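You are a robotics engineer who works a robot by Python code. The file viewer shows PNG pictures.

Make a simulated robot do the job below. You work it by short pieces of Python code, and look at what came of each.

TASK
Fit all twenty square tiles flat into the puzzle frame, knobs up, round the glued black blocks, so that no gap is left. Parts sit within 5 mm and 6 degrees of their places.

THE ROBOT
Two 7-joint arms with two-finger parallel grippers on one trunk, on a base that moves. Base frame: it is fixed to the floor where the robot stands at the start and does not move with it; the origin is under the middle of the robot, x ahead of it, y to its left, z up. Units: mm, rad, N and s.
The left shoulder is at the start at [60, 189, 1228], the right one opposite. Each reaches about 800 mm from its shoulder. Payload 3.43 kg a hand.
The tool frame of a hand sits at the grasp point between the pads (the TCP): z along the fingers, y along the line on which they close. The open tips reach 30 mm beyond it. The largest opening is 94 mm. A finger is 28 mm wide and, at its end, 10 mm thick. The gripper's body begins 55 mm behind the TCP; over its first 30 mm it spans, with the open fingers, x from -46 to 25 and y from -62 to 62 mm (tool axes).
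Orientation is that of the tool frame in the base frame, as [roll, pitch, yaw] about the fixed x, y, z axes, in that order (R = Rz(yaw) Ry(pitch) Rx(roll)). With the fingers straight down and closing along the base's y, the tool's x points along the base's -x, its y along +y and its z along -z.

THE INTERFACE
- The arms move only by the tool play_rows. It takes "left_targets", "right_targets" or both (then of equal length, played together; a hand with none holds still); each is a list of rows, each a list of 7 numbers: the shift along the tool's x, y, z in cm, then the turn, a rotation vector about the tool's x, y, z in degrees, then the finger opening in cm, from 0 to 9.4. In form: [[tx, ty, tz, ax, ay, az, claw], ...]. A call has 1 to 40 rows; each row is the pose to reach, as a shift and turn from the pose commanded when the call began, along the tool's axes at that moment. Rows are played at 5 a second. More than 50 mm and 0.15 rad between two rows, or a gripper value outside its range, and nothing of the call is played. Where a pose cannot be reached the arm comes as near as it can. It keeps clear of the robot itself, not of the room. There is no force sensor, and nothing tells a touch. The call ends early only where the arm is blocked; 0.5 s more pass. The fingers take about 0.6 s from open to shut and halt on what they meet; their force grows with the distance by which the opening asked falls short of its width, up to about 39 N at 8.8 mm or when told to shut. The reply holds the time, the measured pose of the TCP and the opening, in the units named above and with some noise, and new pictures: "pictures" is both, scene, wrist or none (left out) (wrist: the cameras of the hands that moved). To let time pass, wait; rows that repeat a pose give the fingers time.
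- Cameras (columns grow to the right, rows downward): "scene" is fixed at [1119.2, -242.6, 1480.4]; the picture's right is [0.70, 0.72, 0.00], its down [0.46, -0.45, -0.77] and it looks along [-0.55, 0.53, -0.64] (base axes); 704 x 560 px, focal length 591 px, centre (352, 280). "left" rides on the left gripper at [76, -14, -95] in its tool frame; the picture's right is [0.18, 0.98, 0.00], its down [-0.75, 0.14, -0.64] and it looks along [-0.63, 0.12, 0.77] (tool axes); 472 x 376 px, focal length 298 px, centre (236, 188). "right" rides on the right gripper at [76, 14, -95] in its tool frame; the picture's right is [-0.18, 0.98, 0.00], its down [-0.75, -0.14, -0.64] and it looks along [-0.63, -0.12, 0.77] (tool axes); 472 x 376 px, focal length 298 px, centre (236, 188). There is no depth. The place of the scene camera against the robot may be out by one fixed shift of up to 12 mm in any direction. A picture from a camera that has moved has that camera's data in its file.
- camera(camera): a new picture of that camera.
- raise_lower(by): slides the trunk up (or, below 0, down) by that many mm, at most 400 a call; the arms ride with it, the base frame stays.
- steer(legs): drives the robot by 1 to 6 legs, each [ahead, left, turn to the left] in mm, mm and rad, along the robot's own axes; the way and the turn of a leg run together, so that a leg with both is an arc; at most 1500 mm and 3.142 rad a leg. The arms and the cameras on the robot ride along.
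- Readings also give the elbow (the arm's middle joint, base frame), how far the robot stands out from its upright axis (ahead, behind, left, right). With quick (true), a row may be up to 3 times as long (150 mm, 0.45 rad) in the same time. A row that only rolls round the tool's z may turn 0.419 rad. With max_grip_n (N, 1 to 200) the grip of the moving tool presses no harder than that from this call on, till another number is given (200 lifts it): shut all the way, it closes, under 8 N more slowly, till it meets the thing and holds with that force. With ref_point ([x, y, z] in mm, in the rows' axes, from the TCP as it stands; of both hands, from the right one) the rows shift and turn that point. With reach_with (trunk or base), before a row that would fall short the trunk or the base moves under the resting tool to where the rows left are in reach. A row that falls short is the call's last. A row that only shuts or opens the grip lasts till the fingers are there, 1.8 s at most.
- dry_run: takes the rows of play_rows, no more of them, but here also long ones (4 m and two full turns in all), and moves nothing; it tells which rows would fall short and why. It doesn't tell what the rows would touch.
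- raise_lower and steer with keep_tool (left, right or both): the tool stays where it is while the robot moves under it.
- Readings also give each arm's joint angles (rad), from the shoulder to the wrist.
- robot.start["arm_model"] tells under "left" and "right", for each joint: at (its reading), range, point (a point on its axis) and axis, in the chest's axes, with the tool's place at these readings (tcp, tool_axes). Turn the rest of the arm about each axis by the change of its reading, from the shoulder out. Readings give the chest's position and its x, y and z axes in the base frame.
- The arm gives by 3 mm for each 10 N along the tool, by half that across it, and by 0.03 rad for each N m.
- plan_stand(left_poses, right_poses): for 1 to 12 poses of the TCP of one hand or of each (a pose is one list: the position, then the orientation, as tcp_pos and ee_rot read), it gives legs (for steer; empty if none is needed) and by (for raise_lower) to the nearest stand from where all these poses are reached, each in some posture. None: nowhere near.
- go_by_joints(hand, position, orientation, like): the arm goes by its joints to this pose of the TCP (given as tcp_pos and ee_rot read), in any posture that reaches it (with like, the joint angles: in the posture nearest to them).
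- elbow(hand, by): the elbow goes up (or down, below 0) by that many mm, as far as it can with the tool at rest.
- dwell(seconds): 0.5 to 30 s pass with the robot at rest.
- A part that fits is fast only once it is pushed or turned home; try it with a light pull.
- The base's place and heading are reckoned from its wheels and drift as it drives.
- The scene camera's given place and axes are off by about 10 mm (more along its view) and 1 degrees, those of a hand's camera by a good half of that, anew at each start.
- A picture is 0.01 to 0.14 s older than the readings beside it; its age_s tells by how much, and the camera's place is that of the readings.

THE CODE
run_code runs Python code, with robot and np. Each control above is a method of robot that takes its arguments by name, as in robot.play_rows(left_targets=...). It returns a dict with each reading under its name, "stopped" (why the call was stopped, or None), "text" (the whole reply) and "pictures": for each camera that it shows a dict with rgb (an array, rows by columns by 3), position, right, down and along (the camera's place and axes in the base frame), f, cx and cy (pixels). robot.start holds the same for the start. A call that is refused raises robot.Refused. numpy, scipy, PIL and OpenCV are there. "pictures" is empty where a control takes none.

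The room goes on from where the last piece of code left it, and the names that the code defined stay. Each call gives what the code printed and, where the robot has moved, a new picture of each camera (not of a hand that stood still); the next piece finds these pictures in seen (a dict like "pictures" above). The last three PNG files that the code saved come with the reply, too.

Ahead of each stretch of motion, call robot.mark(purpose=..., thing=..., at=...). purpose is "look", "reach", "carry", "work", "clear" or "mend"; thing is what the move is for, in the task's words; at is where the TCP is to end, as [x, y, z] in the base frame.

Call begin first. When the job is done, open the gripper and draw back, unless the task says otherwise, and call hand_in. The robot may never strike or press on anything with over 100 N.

Request:
begin()

```text
The code runs in /workdir/runs/start0.
clock: 0.0
left_tcp_pos: [322.1, 432.2, 1057.2]
left_ee_rot: [3.141, -0.002, -3.141]
left_finger_gap: 93.9
left_joint angles: [0.75, 0.326, 0.412, 1.84, 0.0, 0.565, -0.75]
left_elbow: [196.5, 315.9, 1473.3]
right_tcp_pos: [321.0, -137.6, 1038.0]
right_ee_rot: [-3.141, -0.002, -3.141]
right_finger_gap: 94.2
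right_joint angles: [-0.192, 0.185, 0.45, 2.203, 0.0, 0.305, 0.192]
right_elbow: [206.4, -158.8, 1490.4]
trunk travel left (down, up): [-800.0, 190.0]
robot x, y, heading: [1.9, -0.1, -0.0]
stands out: [378.0, 230.0, 495.0, 265.0]
chest position: [0.6, 1.4, 1226.9]
chest axes: [[1.0, 0.0, -0.0011], [0.0, 1.0, -0.0009], [0.0011, 0.0009, 1.0]]
at 0 s; pictures: scene, right, left
```

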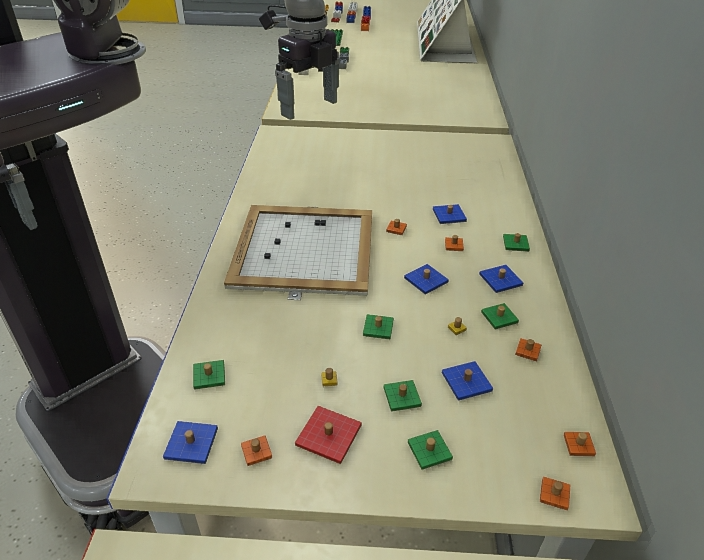

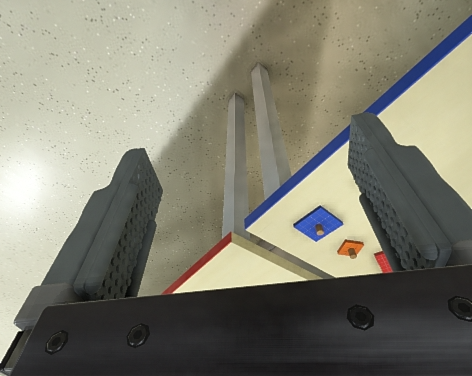

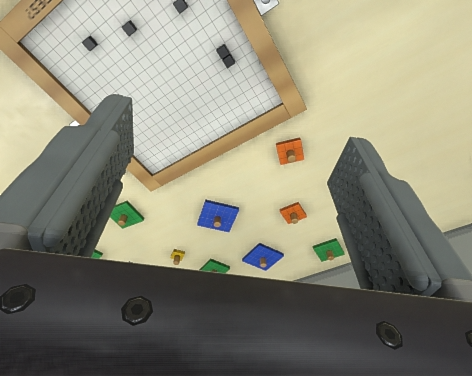

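```python
import cv2, os, pickle
from PIL import Image
print(robot.start.keys())
P0=robot.start['pictures']
for k,p in P0.items():
    print(k,{a:(np.round(b,4).tolist() if a!='rgb' else b.shape) for a,b in p.items() if not isinstance(b,str)})
print(robot.start['arm_model'])
print(robot.start['text'])
def save(name,img,s=1,box=None):
    if box is not None:
        x0,y0,x1,y1=box
        img=img[y0:y1,x0:x1]
    img=cv2.resize(np.ascontiguousarray(img),None,fx=s,fy=s,interpolation=cv2.INTER_CUBIC)
    Image.fromarray(img.astype(np.uint8)).save(name)
save('a.png',P0['scene']['rgb'],7,(215,195,385,310))
save('b.png',P0['scene']['rgb'],2.6,(100,180,660,550))
save('c.png',P0['left']['rgb'],3.4,(0,0,380,290))
print(os.getcwd())
```

```text
dict_keys(['stopped', 'text', 'clock', 'left_tcp_pos', 'left_ee_rot', 'left_finger_gap', 'left_joint angles', 'left_elbow', 'right_tcp_pos', 'right_ee_rot', 'right_finger_gap', 'right_joint angles', 'right_elbow', 'trunk travel left (down, up)', 'robot x, y, heading', 'stands out', 'chest position', 'chest axes', 'pictures', 'arm_model'])
scene {'position': [1119.2, -242.6, 1480.4], 'right': [0.6952, 0.7188, 0.0], 'down': [0.463, -0.4477, -0.765], 'along': [-0.5499, 0.5318, -0.6441], 'f': 590.6, 'cx': 352.0, 'cy': 280.0, 'age_s': 0.101, 'rgb': (560, 704, 3)}
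right {'position': [244.9, -124.9, 1131.6], 'right': [0.1845, 0.9828, -0.0022], 'down': [0.753, -0.1398, 0.643], 'along': [0.6317, -0.1203, -0.7659], 'f': 298.3, 'cx': 236.0, 'cy': 188.0, 'age_s': 0.089, 'rgb': (376, 472, 3)}
left {'position': [245.5, 418.9, 1150.9], 'right': [-0.1856, 0.9826, -0.0002], 'down': [0.7538, 0.1425, 0.6415], 'along': [0.6303, 0.119, -0.7672], 'f': 298.3, 'cx': 236.0, 'cy': 188.0, 'age_s': 0.08, 'rgb': (376, 472, 3)}
{'left': {'at': [0.74997, 0.32568, 0.41103, 1.83975, 0.0, 0.56496, -0.74997], 'range': [[-2.25147, 2.25147], [-0.31416, 2.70526], [-0.45379, 1.65806], [0.03491, 2.56563], [-2.86234, 2.86234], [-2.00713, 0.95993], [-3.00197, 3.00197]], 'point': [[58.8, 187.9, -99.4], [58.7, 187.8, 0.6], [95.7, 222.3, 151.1], [192.5, 312.4, 245.6], [247.9, 364.0, 191.1], [320.1, 431.3, 35.9], [320.2, 431.3, -34.1]], 'axis': [[-0.0011, -0.0009, 1.0], [-0.6816, 0.7317, -0.0001], [-0.6816, 0.7317, -0.0001], [-0.6816, 0.7317, -0.0001], [-0.3927, -0.3657, 0.8438], [-0.6816, 0.7318, -0.0001], [-0.0011, -0.0009, 1.0]], 'slides': [False, False, False, False, False, False, False], 'tcp': [320.3, 431.5, -169.1], 'tool_axes': [[-1.0, 0.0001, -0.0011], [0.0001, 1.0, 0.0009], [0.0011, 0.0009, -1.0]]}, 'right': {'at': [-0.19199, 0.18448, 0.44942, 2.20191, -0.00017, 0.30578, 0.19216], 'range': [[-2.25147, 2.25147], [-0.31416, 2.70526], [-0.45379, 1.65806], [0.03491, 2.56563], [-2.86234, 2.86234], [-2.00713, 0.95993], [-3.00197, 3.00197]], 'point': [[58.8, -189.8, -99.7], [58.7, -189.9, 0.3], [87.1, -184.5, 156.4], [206.7, -161.3, 263.9], [264.8, -149.9, 191.9], [319.4, -139.2, 16.6], [319.5, -139.1, -53.4]], 'axis': [[0.0011, 0.0009, -1.0], [-0.1909, 0.9816, 0.0006], [-0.1909, 0.9816, 0.0006], [-0.1909, 0.9816, 0.0006], [0.2966, 0.0583, -0.9532], [-0.191, 0.9816,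 0.0006], [0.0012, 0.0008, -1.0]], 'slides': [False, False, False, False, False, False, False], 'tcp': [319.6, -139.0, -188.4], 'tool_axes': [[-1.0, 0.0001, -0.0012], [0.0001, 1.0, 0.0008], [0.0012, 0.0008, -1.0]]}}
clock: 0.0
left_tcp_pos: [322.1, 432.2, 1057.2]
left_ee_rot: [3.141, -0.002, -3.141]
left_finger_gap: 93.9
left_joint angles: [0.75, 0.326, 0.412, 1.84, 0.0, 0.565, -0.75]
left_elbow: [196.5, 315.9, 1473.3]
right_tcp_pos: [321.0, -137.6, 1038.0]
right_ee_rot: [-3.141, -0.002, -3.141]
right_finger_gap: 94.2
right_joint angles: [-0.192, 0.185, 0.45, 2.203, 0.0, 0.305, 0.192]
right_elbow: [206.4, -158.8, 1490.4]
trunk travel left (down, up): [-800.0, 190.0]
robot x, y, heading: [1.9, -0.1, -0.0]
stands out: [378.0, 230.0, 495.0, 265.0]
chest position: [0.6, 1.4, 1226.9]
chest axes: [[1.0, 0.0, -0.0011], [0.0, 1.0, -0.0009], [0.0011, 0.0009, 1.0]]
/workdir/runs/start0
at 0 s; pictures: a.png, b.png, c.png
```

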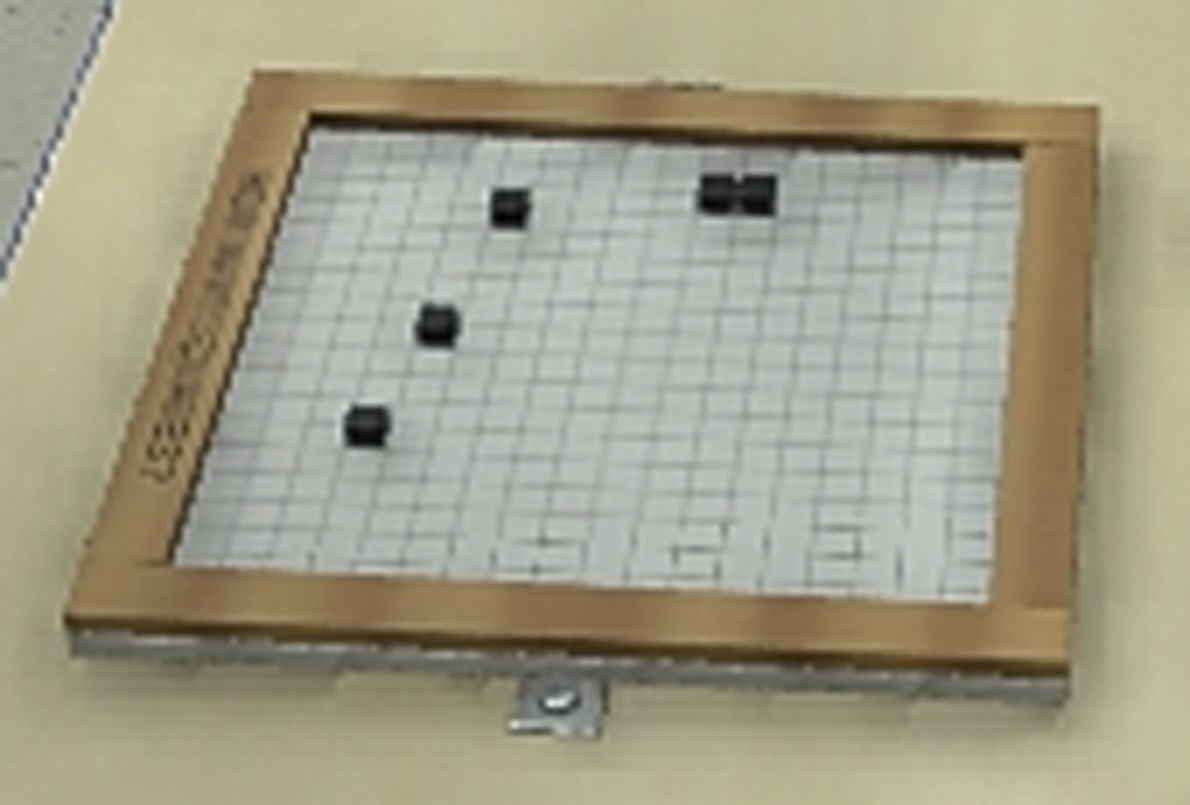

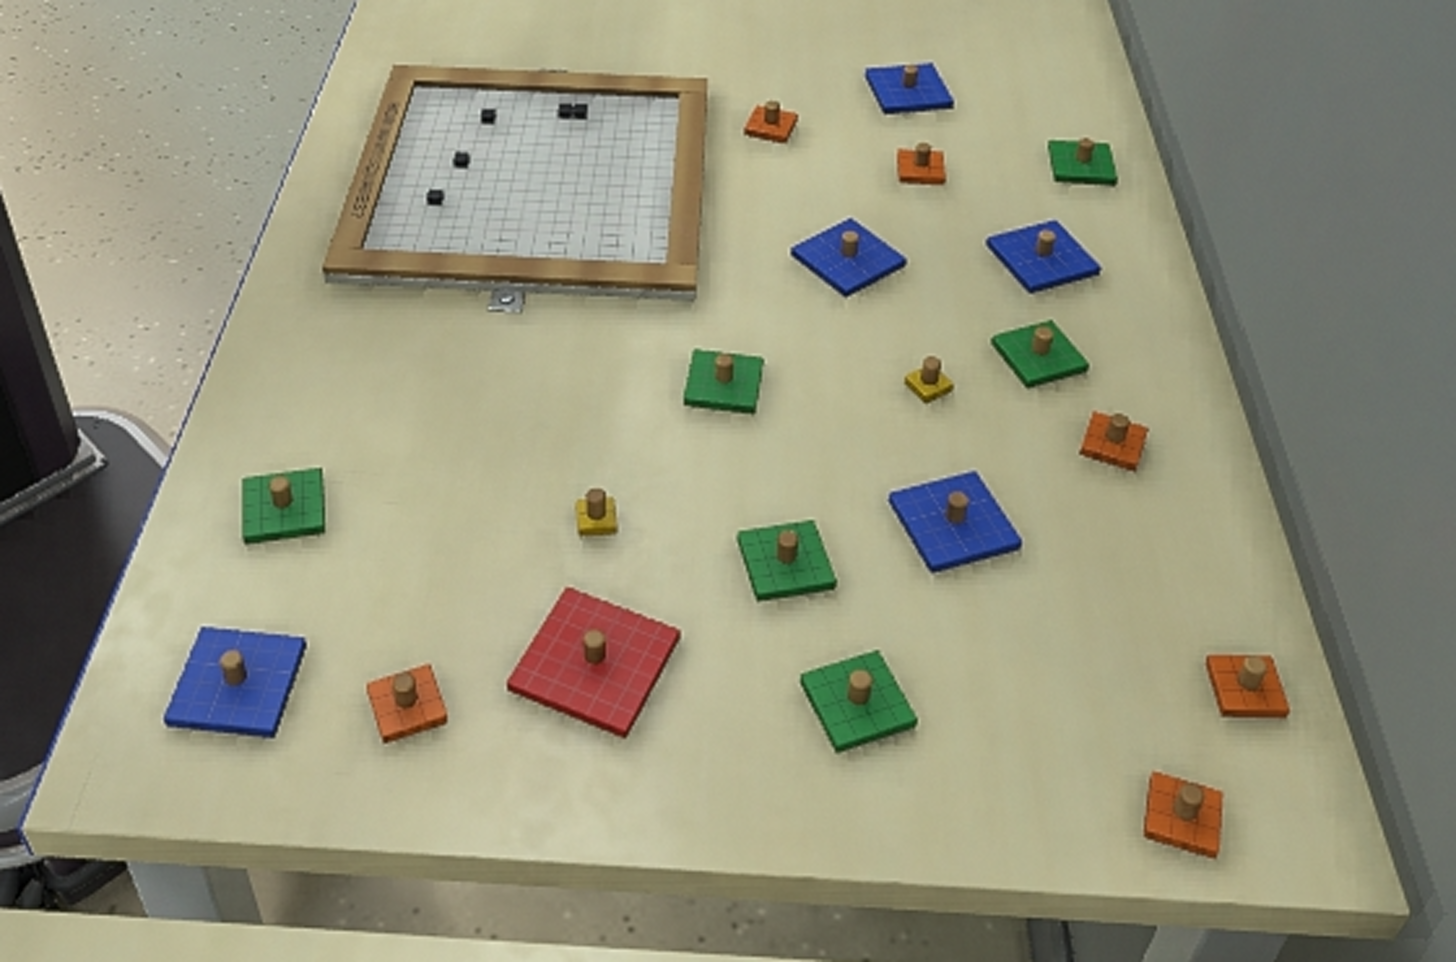

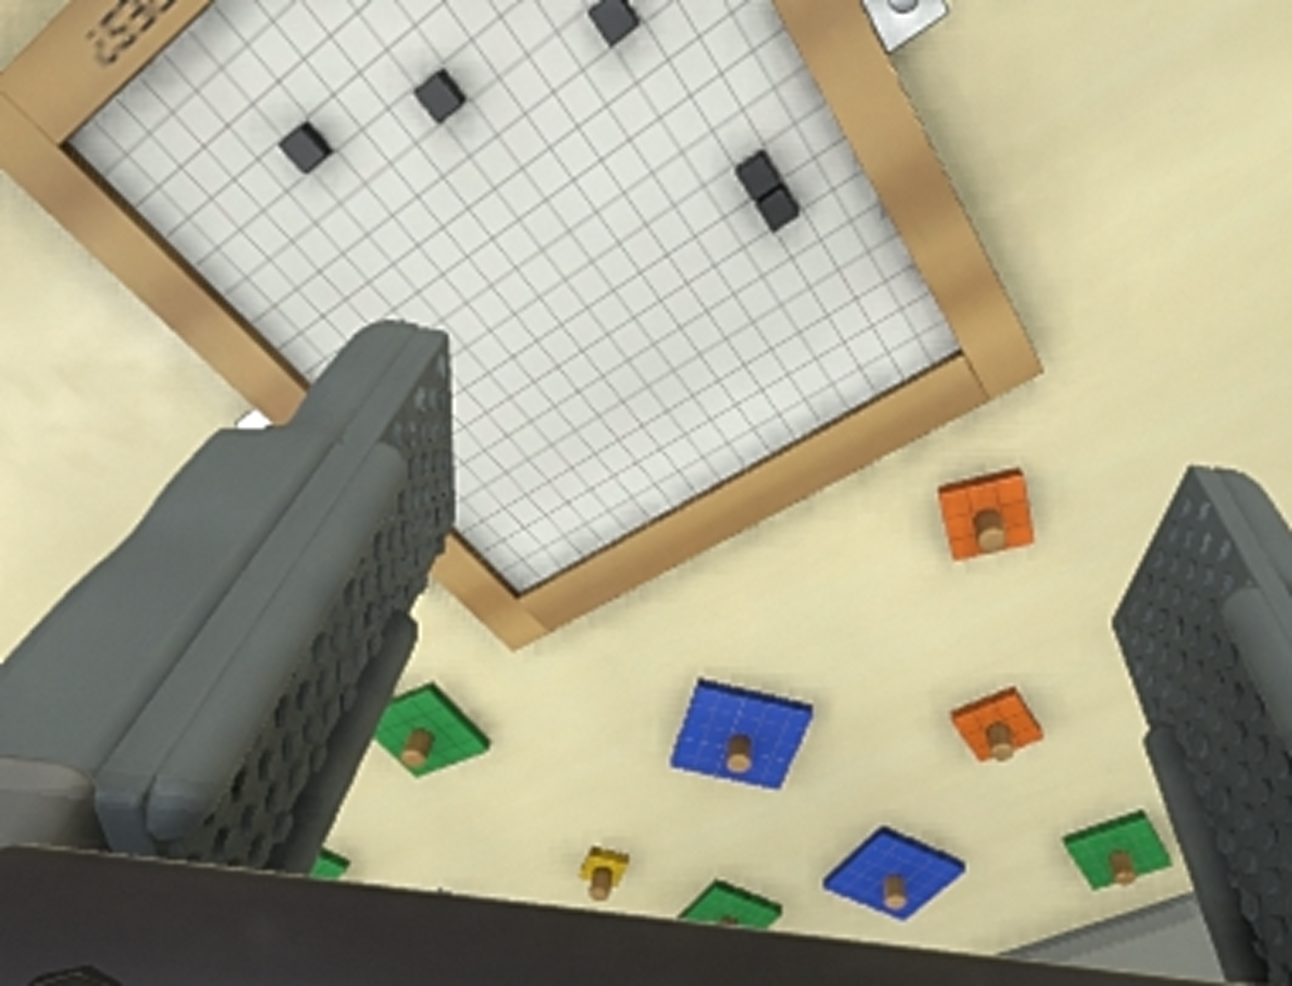

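```python
def snap(cam,n=6):
    ps=[]
    for i in range(n):
        r=robot.camera(camera=cam)
        ps.append(r['pictures'][cam])
    p=dict(ps[-1])
    p['rgb']=np.mean([q['rgb'].astype(np.float32) for q in ps],0)
    for k in ['position','right','down','along']:
        p[k]=np.mean([np.array(q[k],float) for q in ps],0)
    p['all']=[(q['position'],q['along']) for q in ps]
    p['r']={k:v for k,v in r.items() if k!='pictures'}
    return p
S0=snap('scene',10);L0=snap('left',10);R0=snap('right',10)
print(L0['all']); print(L0['r'])
def save(name,img,s=1,box=None):
    if box is not None:
        x0,y0,x1,y1=box
        img=img[y0:y1,x0:x1]
    img=cv2.resize(np.ascontiguousarray(img).astype(np.float32),None,fx=s,fy=s,interpolation=cv2.INTER_CUBIC)
    Image.fromarray(np.clip(img,0,255).astype(np.uint8)).save(name)
save('a.png',S0['rgb'],7,(215,195,385,310))
save('b.png',R0['rgb'],6,(220,180,420,300))
save('c.png',L0['rgb'],4,(0,0,320,200))
```

```text
[(array([ 245.5,  418.9, 1150.9]), array([ 0.6303,  0.119 , -0.7672])), (array([ 245.5,  418.9, 1150.9]), array([ 0.6303,  0.119 , -0.7672])), (array([ 245.5,  418.9, 1150.9]), array([ 0.6303,  0.119 , -0.7672])), (array([ 245.5,  418.9, 1150.9]), array([ 0.6303,  0.119 , -0.7672])), (array([ 245.5,  418.9, 1150.9]), array([ 0.6303,  0.119 , -0.7672])), (array([ 245.5,  418.9, 1150.9]), array([ 0.6303,  0.119 , -0.7672])), (array([ 245.5,  418.9, 1150.9]), array([ 0.6303,  0.119 , -0.7672])), (array([ 245.5,  418.9, 1150.9]), array([ 0.6303,  0.119 , -0.7672])), (array([ 245.5,  418.9, 1150.9]), array([ 0.6303,  0.119 , -0.7672])), (array([ 245.5,  418.9, 1150.9]), array([ 0.6303,  0.119 , -0.7672]))]
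{'stopped': None, 'text': 'taken', 'taken': ''}
at 0 s; pictures: a.png, b.png, c.png
```

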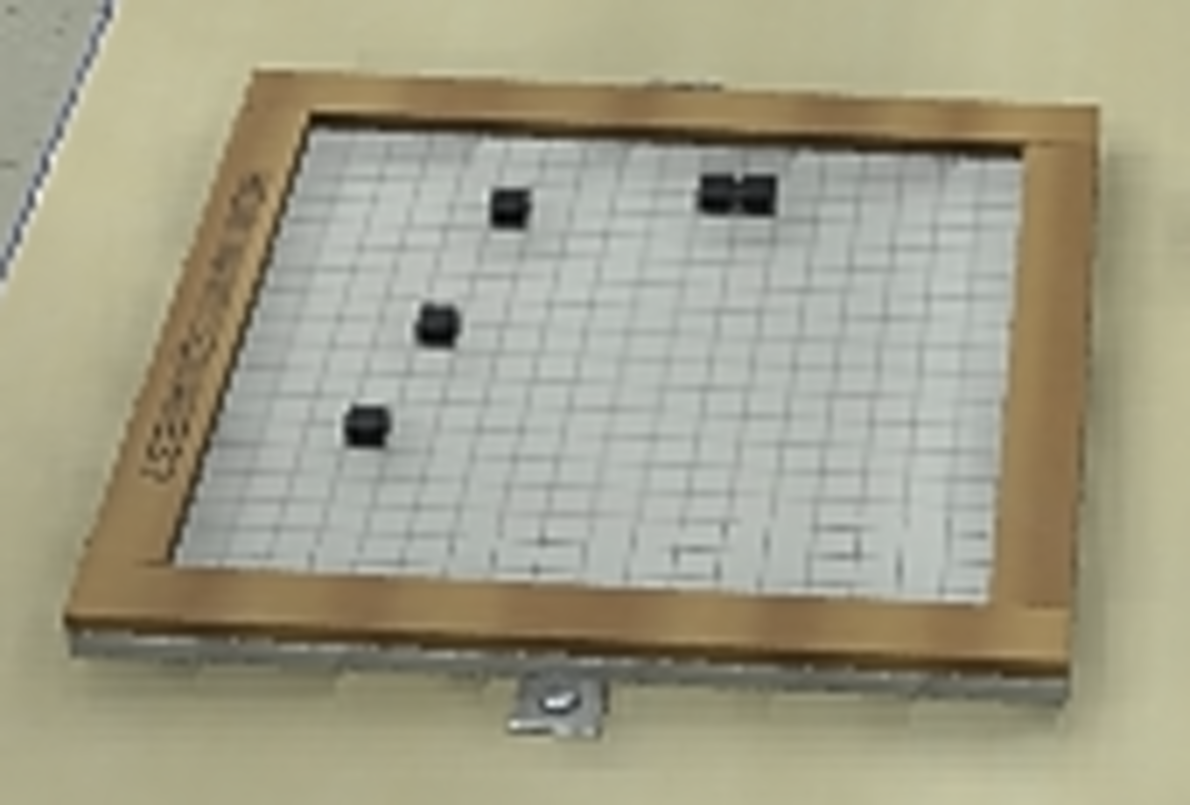

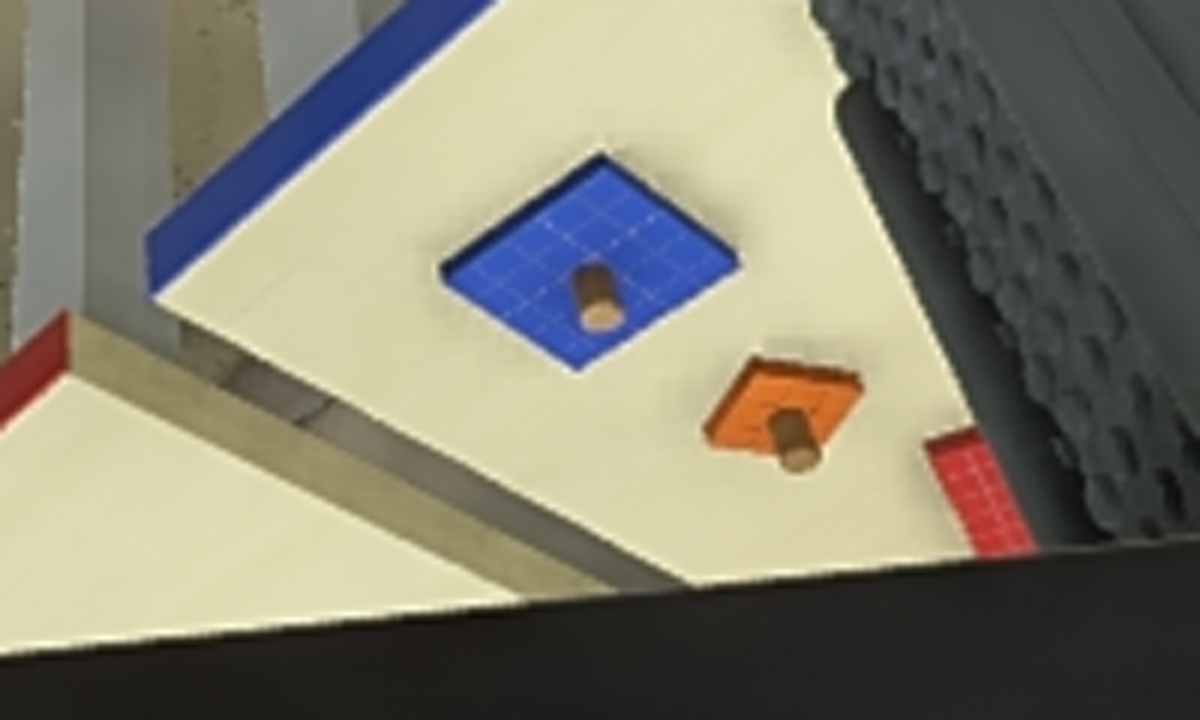

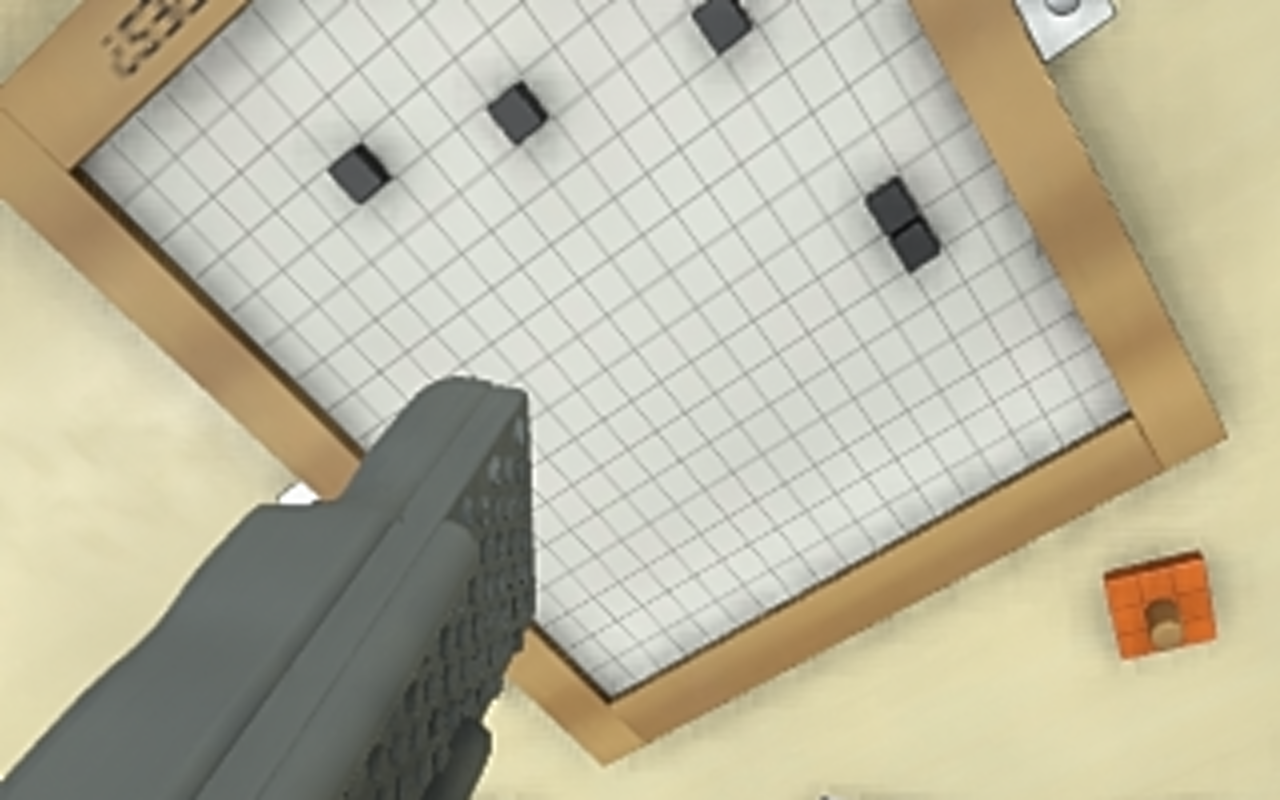

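```python
from scipy.spatial.transform import Rotation as Rot
from scipy.optimize import least_squares
np.set_printoptions(suppress=True,precision=2,linewidth=160)
def camR(p):
    R=np.array([p['right'],p['down'],p['along']],float).T
    u,s,vt=np.linalg.svd(R); return u@vt
# continuous pixel coords: pixel (0,0) covers [0,1]x[0,1]
def ray(p,uv):
    uv=np.array(uv,float)
    d=np.stack([(uv[...,0]-p['cx'])/p['f'],(uv[...,1]-p['cy'])/p['f'],np.ones(uv.shape[:-1])],-1)@camR(p).T
    return d/np.linalg.norm(d,axis=-1,keepdims=True)
def proj(p,X):
    c=(np.array(X,float)-p['position'])@camR(p)
    return np.stack([p['cx']+p['f']*c[...,0]/c[...,2],p['cy']+p['f']*c[...,1]/c[...,2]],-1)
def onz(p,uv,z):
    d=ray(p,uv); t=(z-p['position'][2])/d[...,2]
    return p['position']+d*t[...,None]
def tri(obs):
    A=np.zeros((3,3));b=np.zeros(3)
    for p,uv in obs:
        d=ray(p,uv);M=np.eye(3)-np.outer(d,d);A+=M;b+=M@p['position']
    X=np.linalg.solve(A,b)
    return X,[np.round(proj(p,X)-uv,1) for p,uv in obs]
sa=lambda x,y:np.array([215+x/7,195+y/7])
sb=lambda x,y:np.array([100+x/2.6,180+y/2.6])
lc=lambda x,y:np.array([x/4,y/4])
lc2=lambda x,y:np.array([x/3.4,y/3.4])
rb=lambda x,y:np.array([220+x/6,180+y/6])
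for n,a,b in [('iBL',sa(168,565),lc(72,168)),('iBR',sa(990,604),lc(610,703)),('iTR',sa(1025,145),lc(1133,417)),('oBR',sa(1070,660),lc(603,767)),('oTR',sa(1100,107),lc(1228,437)),
  ('knob o1',sb(772,104),lc2(990,537)),('knob b',sb(850,235),lc2(740,760)),('knob g',sb(1086,143),lc2(1124,873))]:
    print(n,*tri([(S0,a),(L0,b)]))
for n,a,b in [('tc',sb(22,826),rb(153,297)),('knob b',sb(232,657),rb(601,315)),('knob o',sb(404,680),rb(800,457))]:
    print(n,*tri([(S0,a),(R0,b)]))
```

```text
iBL [377.2  190.94 787.27] [array([1.8, 0.2]), array([-3.3, -2.3])]
iBR [538.37 339.49 788.05] [array([ 3.6, -1.2]), array([-3.5, -3.1])]
iTR [390.07 501.22 786.02] [array([ 3.8, -1.9]), array([-4.9, -5. ])]
oBR [569.7  337.42 789.9 ] [array([ 3.7, -1.4]), array([-3.4, -3. ])]
oTR [390.7  532.88 786.24] [array([ 3.8, -2.2]), array([-5. , -5.1])]
knob o1 [461.09 532.6  796.28] [array([ 3.6, -2.4]), array([-4.4, -4.5])]
knob b [611.93 450.19 797.37] [array([ 4. , -2.6]), array([-3.6, -3.7])]
knob g [660.51 671.18 796.35] [array([ 3.6, -4.2]), array([-4.1, -4.5])]
tc [ 621.76 -185.01  787.65] [array([ 3.9, -2.1]), array([-2.9,  0.1])]
knob b [624.11 -64.52 810.98] [array([ 2.8, -2.4]), array([-3. , -0.2])]
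knob o [696.62  -8.58 810.58] [array([ 2.5, -2.7]), array([-2.9, -0.4])]
at 0 s; pictures: none, as the robot has not moved
```

```python
from scipy.ndimage import map_coordinates, gaussian_filter
def samp(img,uv):
    uv=np.asarray(uv)
    co=[uv[...,1]-0.5,uv[...,0]-0.5]
    if img.ndim==2: return map_coordinates(img,co,order=1,mode='nearest')
    return np.stack([map_coordinates(img[...,c],co,order=1,mode='nearest') for c in range(img.shape[2])],-1)
# frame axes: U from iBL to iBR (away from robot), V from iBL to iTL (to the left)
zt=780
A=onz(L0,lc(72,168),zt);B=onz(L0,lc(610,703),zt);C=onz(L0,lc(1133,417),zt)
print(A,B,C,np.linalg.norm(B-A),np.linalg.norm(C-B),np.degrees(np.arctan2(*(B-A)[1::-1])),np.degrees(np.arctan2(*(C-B)[1::-1])))
def ortho(p,c,yaw,z,half,res):
    n=int(2*half/res); g=(np.arange(n)+0.5)*res-half
    U,V=np.meshgrid(g,-g)
    X=np.stack([c[0]+U*np.cos(yaw)-V*np.sin(yaw),c[1]+U*np.sin(yaw)+V*np.cos(yaw),np.full_like(U,z)],-1)
    return samp(p['rgb'].astype(np.float32),proj(p,X))
yaw=np.arctan2(*(B-A)[1::-1])
save('a.png',ortho(L0,(A+C)/2,yaw,zt-7,140,0.25))
A2=onz(S0,sa(168,565),zt);B2=onz(S0,sa(990,604),zt);C2=onz(S0,sa(1025,145),zt);D2=onz(S0,sa(310,114),zt)
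print(A2,B2,C2,D2)
save('b.png',ortho(S0,(A2+C2)/2,np.arctan2(*(B2-A2)[1::-1]),zt-7,140,0.25))
```

```text
[381.73 189.39 780.  ] [549.96 343.2  780.  ] [397.92 510.75 780.  ] 227.94278816438174 226.2555697646803 42.43376401281543 132.2209617685059
[366.44 193.45 780.  ] [529.51 339.02 780.  ] [383.35 496.79 780.  ] [219.66 351.79 780.  ]
at 0 s; pictures: a.png, b.png
```

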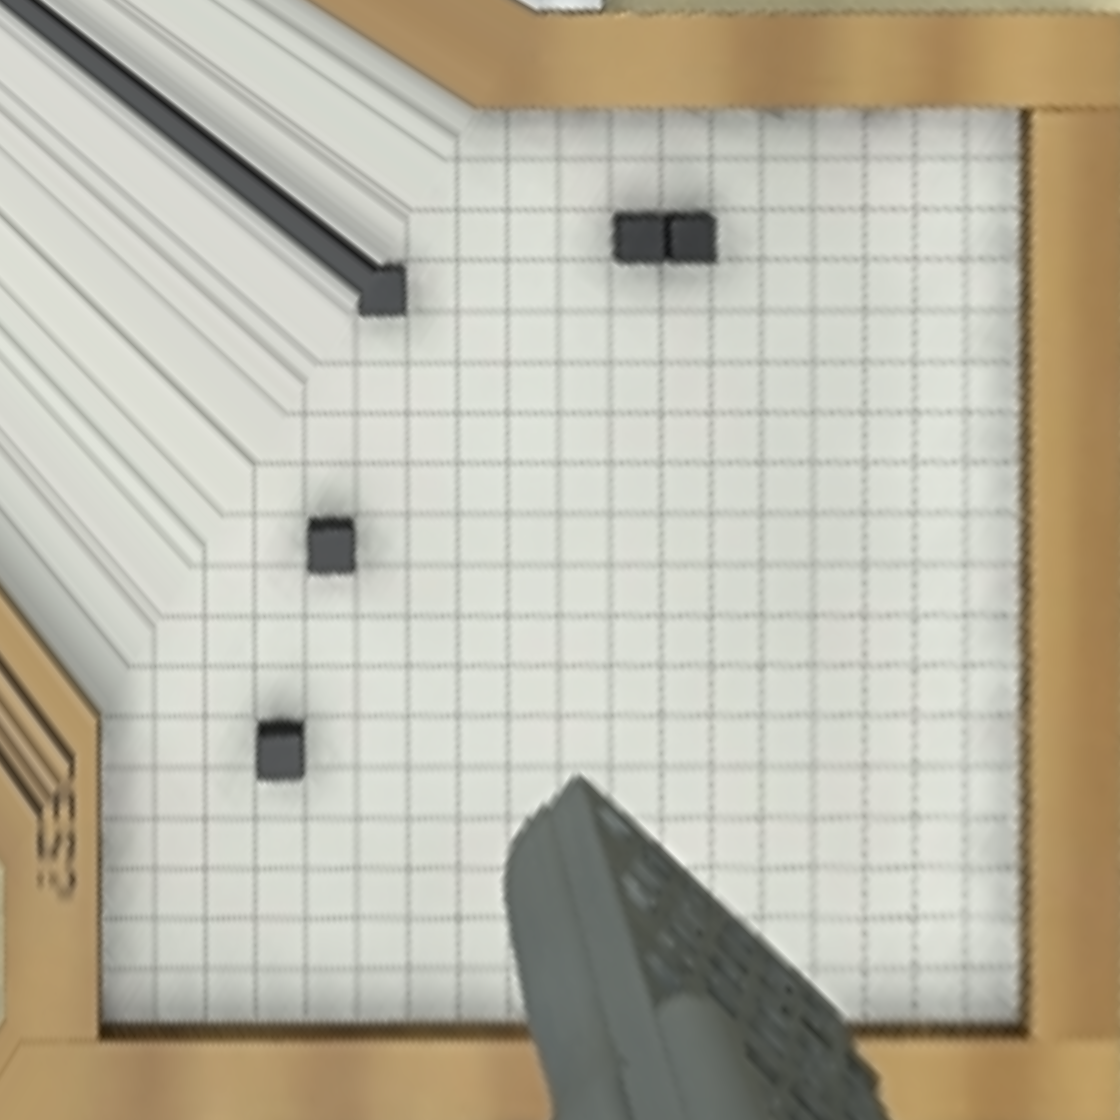

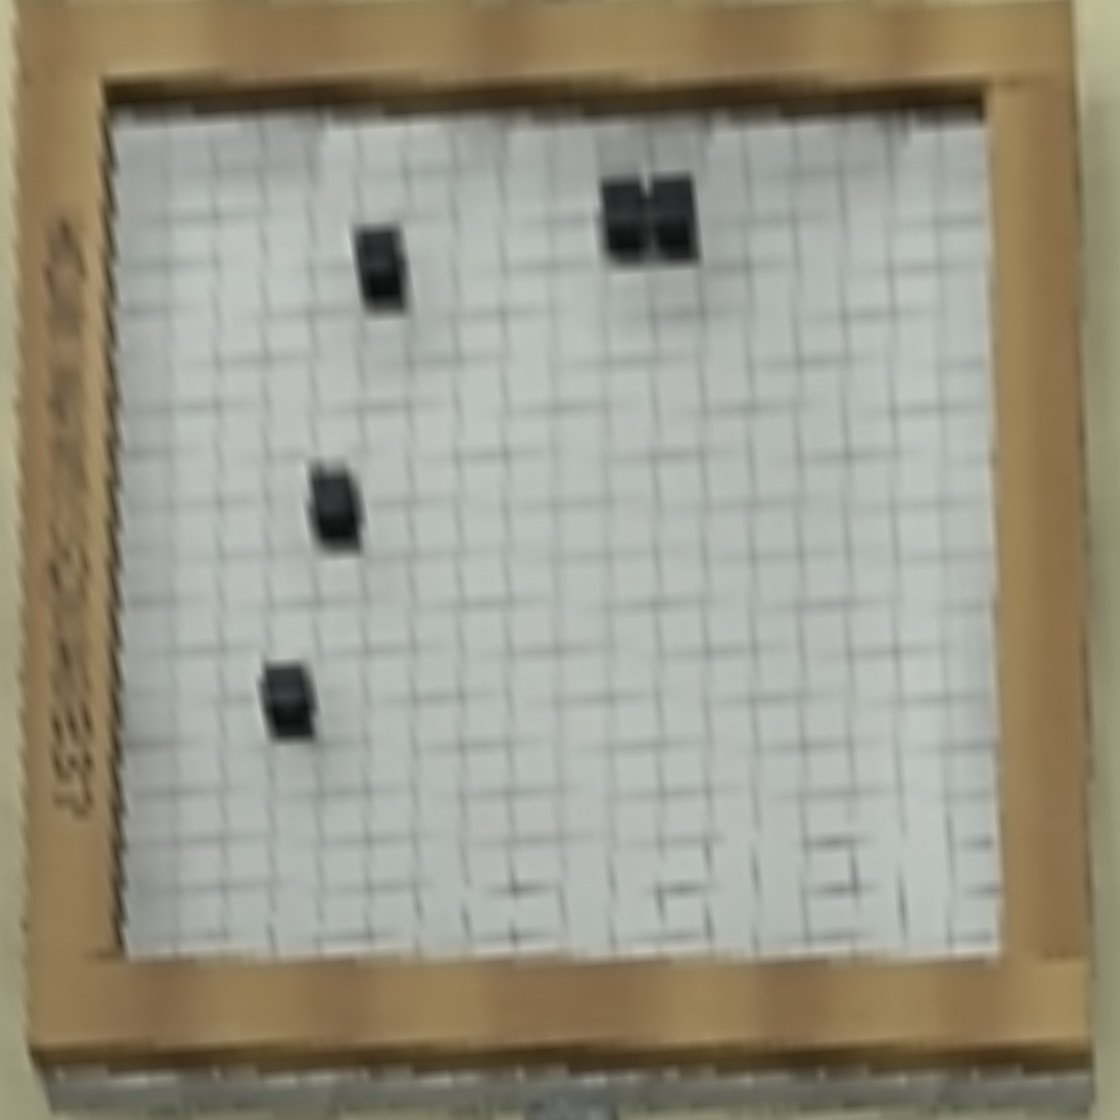

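```python
blocks=[(3,5),(4,9),(5,14),(10,15),(11,15)]
def solve():
    G=np.zeros((18,18),int)
    for b in blocks:G[b]=-1
    cnt={2:2,3:6,4:6,5:5,6:1};sols=[];cur=[]
    def rec():
        e=np.argwhere(G==0)
        if len(e)==0: sols.append(list(cur));return
        i,j=e[0]
        for s in (6,5,4,3,2):
            if cnt[s] and i+s<=18 and j+s<=18 and not G[i:i+s,j:j+s].any():
                G[i:i+s,j:j+s]=s;cnt[s]-=1;cur.append((int(i),int(j),s));rec();cur.pop();cnt[s]+=1;G[i:i+s,j:j+s]=0
    rec();return sols
sols=solve();print(len(sols));print(sols)
COL={2:(230,200,30),3:(230,110,30),4:(40,160,70),5:(50,70,200),6:(210,50,60)}
ims=[]
for sol in sols[:3]:
    im=np.zeros((18*30,18*30+20,3),np.uint8)
    for k,(i,j,s) in enumerate(sol):
        cv2.rectangle(im,(i*30+2,(18-j-s)*30+2),((i+s)*30-2,(18-j)*30-2),COL[s],-1)
        cv2.putText(im,str(k),(i*30+s*15-10,(18-j)*30-s*15+8),0,0.7,(255,255,255),2)
    ims.append(im)
save('a.png',np.hstack(ims))
knobs={'b1':(909,70),'o1':(772,104),'o2':(923,147),'g1':(1086,143),'b2':(850,235),'b3':(1046,235),'g2':(1043,332),'y1':(932,362),'g3':(724,360),'o3':(1119,419),'g4':(280,483),'y2':(596,495),'b4':(958,499),'g5':(788,538),'b5':(232,657),'o4':(404,680),'r1':(594,638),'g6':(860,679),'o5':(1254,666),'o6':(1190,793)}
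for k,v in knobs.items(): print(k,onz(S0,sb(*v),800))
for v in [(22,826),(1410,912),(1110,0),(358,0)]: print(onz(S0,sb(*v),775))
```

```text
1
[[(0, 0, 3), (0, 3, 3), (0, 6, 4), (0, 10, 5), (0, 15, 3), (3, 0, 5), (3, 15, 3), (4, 5, 4), (5, 9, 5), (6, 14, 4), (8, 0, 5), (8, 5, 4), (10, 9, 2), (10, 11, 4), (10, 16, 2), (12, 5, 6), (12, 15, 3), (13, 0, 5), (14, 11, 4), (15, 15, 3)]]
b1 [509.56 631.75 800.  ]
o1 [465.6  516.64 800.  ]
o2 [583.56 556.28 800.  ]
g1 [666.05 648.99 800.  ]
b2 [613.72 436.38 800.  ]
b3 [709.31 535.22 800.  ]
g2 [766.35 450.23 800.  ]
y1 [733.59 375.89 800.  ]
g3 [640.11 281.87 800.  ]
o3 [844.54 418.32 800.  ]
g4 [531.29  19.72 800.  ]
y2 [667.02 146.77 800.  ]
b4 [815.4  295.81 800.  ]
g5 [766.25 203.36 800.  ]
b5 [616.66 -66.46 800.  ]
o4 [691.03  -9.96 800.  ]
r1 [740.23  78.6  800.  ]
g6 [855.25 160.72 800.  ]
o5 [993.48 315.14 800.  ]
o6 [1009.19  226.23  800.  ]
[ 611.96 -189.01  775.  ]
[1110.77  263.44  775.  ]
[540.14 882.29 775.  ]
[ 73.42 399.67 775.  ]
at 0 s; pictures: a.png
```

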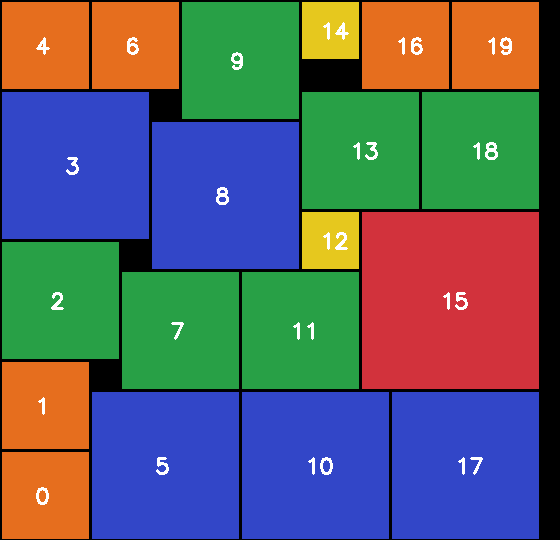

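```python
g=255*(S0['rgb']/255)**0.55
save('a.png',g,4,(0,300,260,560))
save('b.png',g,3.5,(0,0,360,320))
save('c.png',255*(R0['rgb']/255)**0.8,2.6)
```

```text
at 0 s; pictures: a.png, b.png, c.png
```

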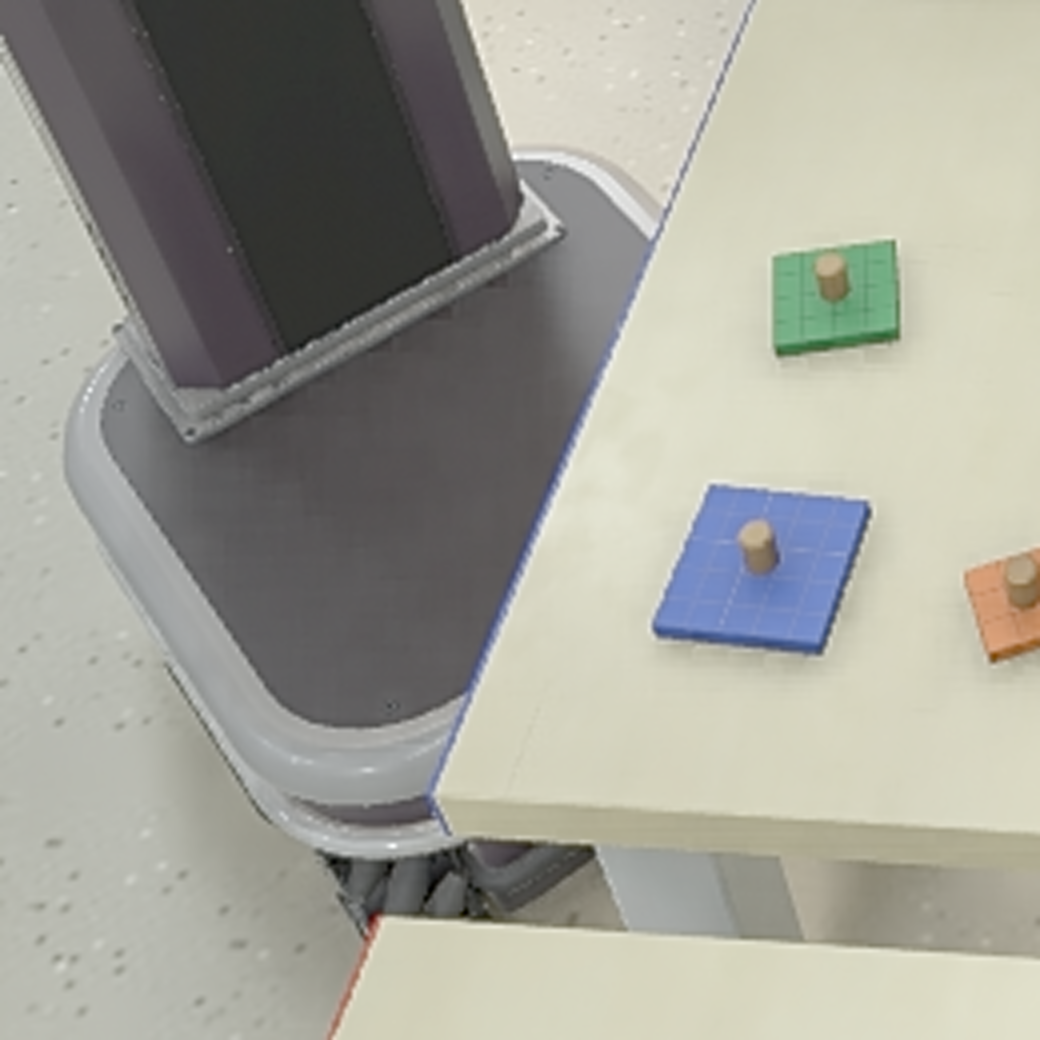

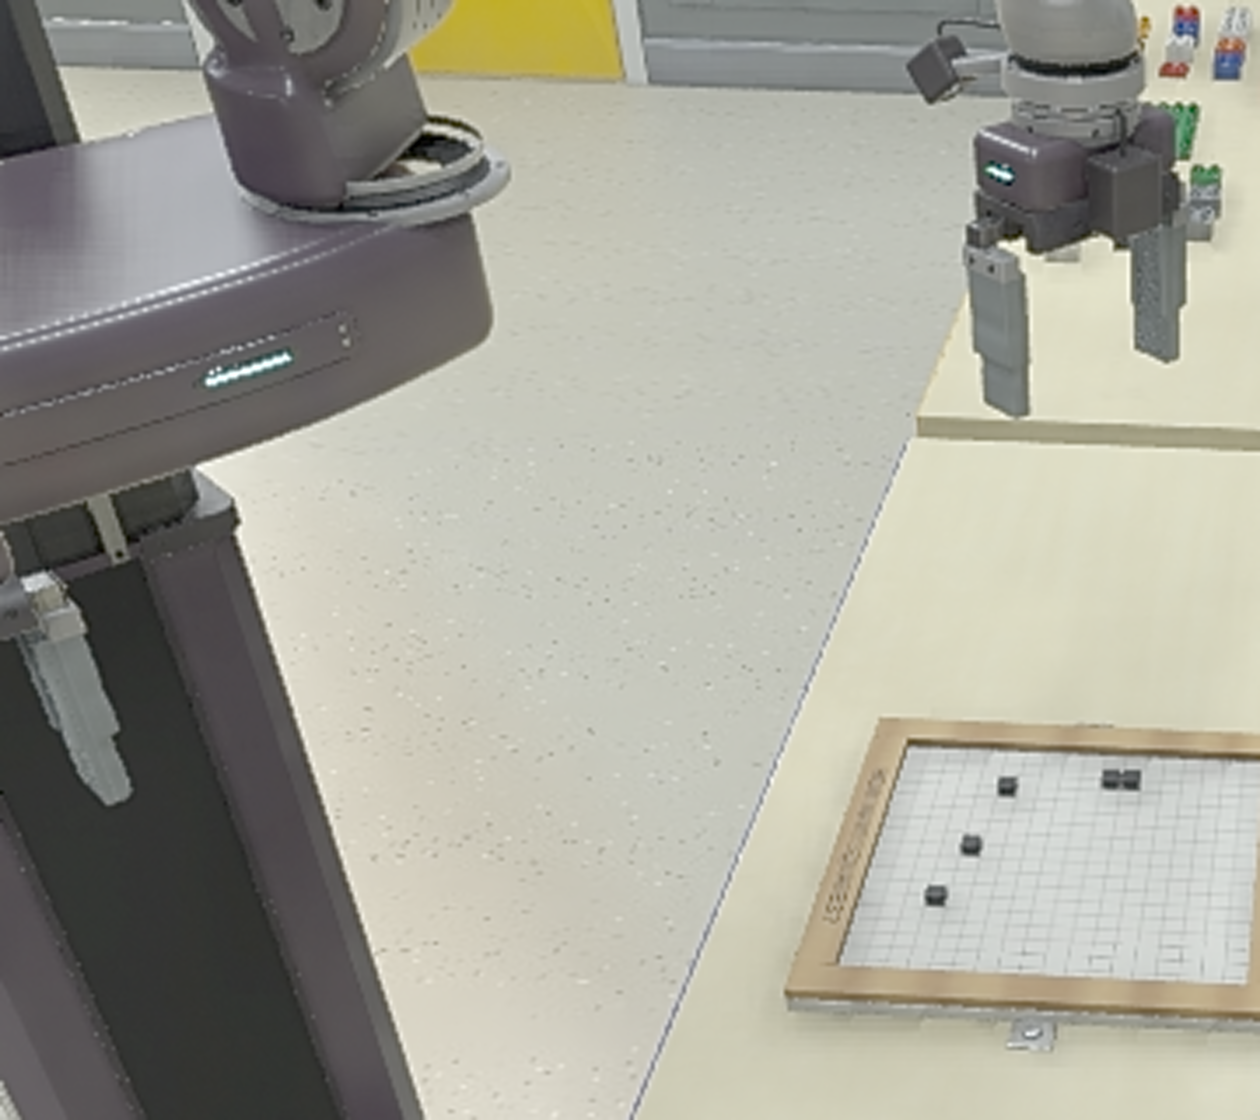

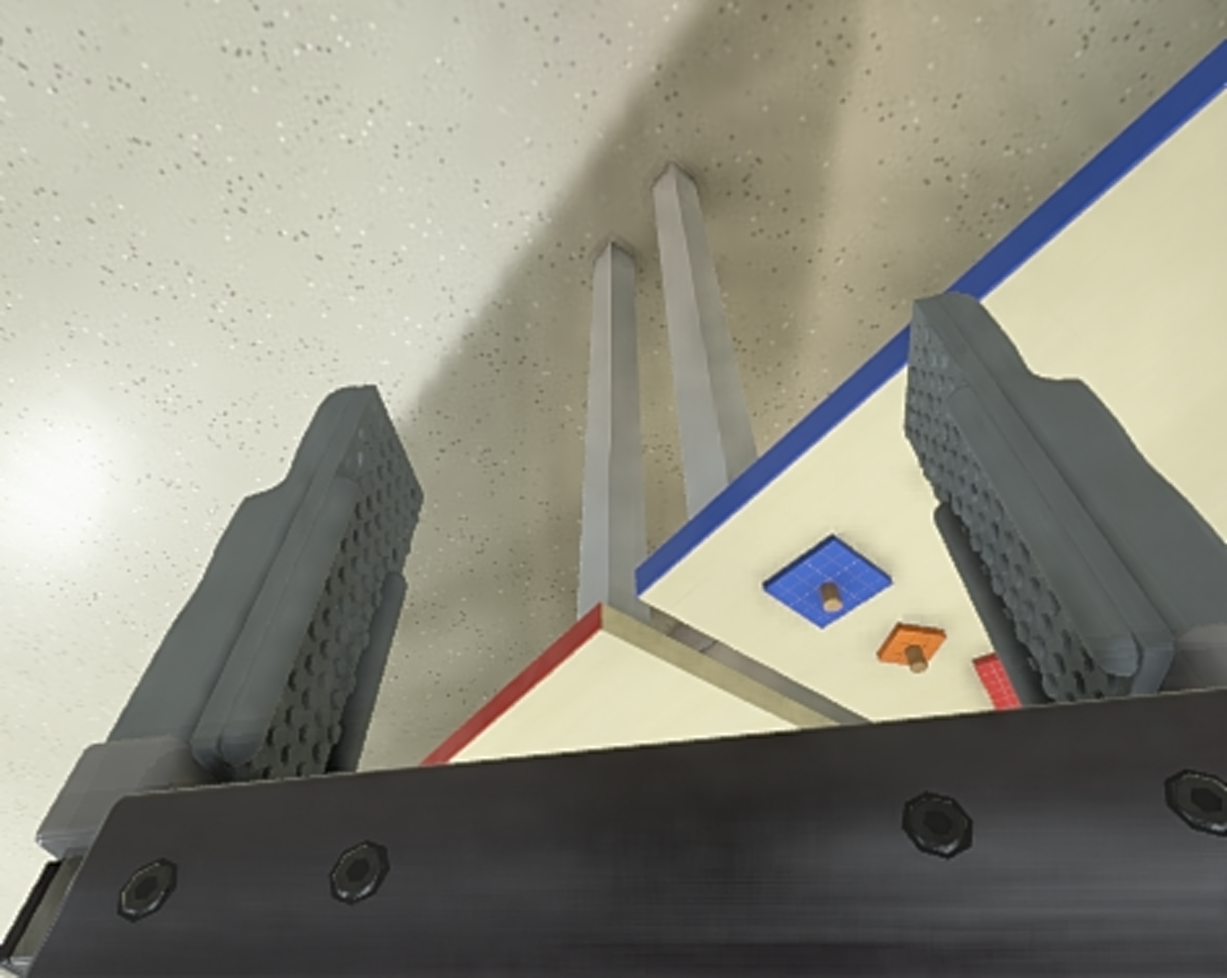

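```python
sc=lambda x,y:np.array([x/4,300+y/4])
def sym(a,b):
    f=lambda q:np.r_[proj(S0,[q[0],q[1],q[2]])-a,proj(S0,[q[0],-q[1],q[2]])-b]
    r=least_squares(f,[0,100,300]);return r.x,r.fun
print('column plate front',sym(sc(565,232),sc(192,441)))
print('rear screws',sym(sc(548,172),sc(120,405)))
for z in (280,320,360):
    print(z,'front screw',onz(S0,sc(392,706),z),'front edge',onz(S0,sc(440,790),z),'plate rear',onz(S0,sc(115,333),z))
print('bumper',onz(S0,sc(510,908),60),onz(S0,sc(595,855),60),onz(S0,sc(510,908),120))
for v in [(672,163),(655,188),(697,183),(612,240)]: print('leg',onz(R0,np.array(v)/2.6,0))
sd=lambda x,y:np.array([x/3.5,y/3.5])
for z in (1030,1060,1090,1120): print(z,'chest', onz(S0,sd(490,335),z),onz(S0,sd(0,520),z),onz(S0,sd(250,440),z),onz(S0,sd(0,350),z),onz(S0,sd(510,170),z))
# rough table frame
YAW=np.radians(42.4);eU=np.array([np.cos(YAW),np.sin(YAW),0]);eV=np.array([-np.sin(YAW),np.cos(YAW),0])
def UV(X): X=np.asarray(X);return np.array([X@eU,X@eV]).T
for v in [(672,163),(655,188),(697,183),(612,240)]: print('legUV',UV(onz(R0,np.array(v)/2.6,0)))
print(UV(onz(R0,np.array([645,595])/2.6,775)),UV(onz(R0,np.array([1226,85])/2.6,775)))
print([ (k,UV(onz(S0,sb(*v),800)).round()) for k,v in knobs.items()])
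```

```text
column plate front (array([-186.84,  140.35,  161.34]), array([-0.19, -0.34,  0.18,  0.31]))
rear screws (array([-257.43,  163.4 ,  156.43]), array([-0.19, -0.35,  0.17,  0.31]))
280 front screw [ 191.01 -144.16  280.  ] front edge [ 257.94 -148.76  280.  ] plate rear [-191.74 -149.85  280.  ]
320 front screw [ 221.94 -147.44  320.  ] front edge [ 286.64 -151.88  320.  ] plate rear [-148.06 -152.94  320.  ]
360 front screw [ 252.86 -150.72  360.  ] front edge [ 315.33 -155.01  360.  ] plate rear [-104.38 -156.03  360.  ]
bumper [ 204.91 -137.53   60.  ] [210.28 -81.75  60.  ] [ 243.53 -141.97  120.  ]
leg [ 604.47 -111.29    0.  ]
leg [ 634.37 -140.04    0.  ]
leg [638.44 -79.91   0.  ]
leg [ 698.56 -215.06    0.  ]
1030 chest [  70.47  216.81 1030.  ] [ 104.75  -49.63 1030.  ] [ 104.21   68.95 1030.  ] [ -92.3    20.27 1030.  ] [-155.07  354.13 1030.  ]
1060 chest [ 140.32  186.21 1060.  ] [ 172.32  -62.48 1060.  ] [ 171.82   48.19 1060.  ] [ -11.6     2.76 1060.  ] [ -70.19  314.39 1060.  ]
1090 chest [ 210.17  155.61 1090.  ] [ 239.89  -75.34 1090.  ] [ 239.43   27.44 1090.  ] [  69.09  -14.75 1090.  ] [  14.68  274.64 1090.  ]
1120 chest [ 280.03  125.01 1120.  ] [ 307.46  -88.19 1120.  ] [ 307.03    6.69 1120.  ] [ 149.79  -32.26 1120.  ] [  99.56  234.89 1120.  ]
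legUV [ 371.33 -489.78]
legUV [ 374.03 -531.18]
legUV [ 417.58 -489.51]
legUV [ 370.84 -629.85]
[ 349.6  -559.35] [ 347.57 -167.37]
[('b1', array([802., 123.])), ('o1', array([692.,  68.])), ('o2', array([806.,  17.])), ('g1', array([929.,  30.])), ('b2', array([747., -92.])), ('b3', array([885., -83.])), ('g2', array([ 870., -184.])), ('y1', array([ 795., -217.])), ('g3', array([ 663., -223.])), ('o3', array([ 906., -261.])), ('g4', array([ 406., -344.])), ('y2', array([ 592., -341.])), ('b4', array([ 802., -331.])), ('g5', array([ 703., -367.])), ('b5', array([ 411., -465.])), ('o4', array([ 504., -473.])), ('r1', array([ 600., -441.])), ('g6', array([ 740., -458.])), ('o5', array([ 946., -437.])), ('o6', array([ 898., -513.]))]
at 0 s; pictures: none, as the robot has not moved
```

```python
R0m=np.diag([-1.,1,-1])
def Rz(a): return Rot.from_euler('z',a).as_matrix()
def Rtool(psi,th=0): return Rz(psi)@Rot.from_euler('y',-th).as_matrix()@R0m
def T(R,p):
    M=np.eye(4);M[:3,:3]=R;M[:3,3]=p;return M
inv=np.linalg.inv
def pose_of(r,h='right'): return T(Rot.from_euler('xyz',r[h+'_ee_rot']).as_matrix(),r[h+'_tcp_pos'])
def row(T0,T1,claw):
    D=inv(T0)@T1
    return [*(D[:3,3]/10),*np.degrees(Rot.from_matrix(D[:3,:3]).as_rotvec()),claw/10]
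Tr=pose_of(robot.start)
def dry(ps):
    r=robot.dry_run(right_targets=[[float(x) for x in row(Tr,p,40)] for p in ps]);return r['text']
sh=np.array([60,-189,0.])
for rad,ang,th in [(190,48,0),(160,48,0),(187,-116,0),(230,-93,0),(370,50,0),(370,50,15),(540,0,0),(560,0,0),(588,-50,10),(631,-6,15),(631,-6,20),(660,-6,25)]:
    a=np.radians(ang)
    mid=T(Rtool(a/2,0),sh+[330*np.cos(a/2),330*np.sin(a/2),900])
    print(rad,ang,th,dry([mid,T(Rtool(a,np.radians(th)),sh+[rad*np.cos(a),rad*np.sin(a),812])]))
```

```text
190 48 0 right hand would fall short: row 2 (row 2: the arm would meet the robot's body; short by 3.0 mm and 0.0 rad; the last pose is in reach with the trunk moved by 50.0 mm; with reach_with the robot looks for a place from which the rows are in reach)
160 48 0 right hand would fall short: row 2 (row 2: the arm would meet the robot's body; short by 31.0 mm and 0.052 rad; the last pose is in reach with the trunk moved by 100.0 mm; with reach_with the robot looks for a place from which the rows are in reach)
187 -116 0 every row is in reach
230 -93 0 every row is in reach
370 50 0 every row is in reach
370 50 15 every row is in reach
540 0 0 every row is in reach
560 0 0 right hand would fall short: row 2 (row 2: joint 6 at its end (1 is at the shoulder); short by 7.0 mm and 0.0 rad; the last pose is in reach with the trunk moved by -50.0 mm; with reach_with the robot looks for a place from which the rows are in reach)
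588 -50 10 every row is in reach
631 -6 15 right hand would fall short: row 2 (row 2: the arm is stretched; short by 28.0 mm and 0.017 rad; the last pose is in reach with the trunk moved by -100.0 mm; with reach_with the robot looks for a place from which the rows are in reach)
631 -6 20 right hand would fall short: row 2 (row 2: the arm is stretched; short by 12.0 mm and 0.017 rad; the last pose is in reach with the trunk moved by -50.0 mm; with reach_with the robot looks for a place from which the rows are in reach)
660 -6 25 right hand would fall short: row 2 (row 2: the arm is stretched; short by 30.0 mm and 0.035 rad; the last pose is in reach with the trunk moved by -100.0 mm; with reach_with the robot looks for a place from which the rows are in reach)
at 0 s; pictures: scene
```

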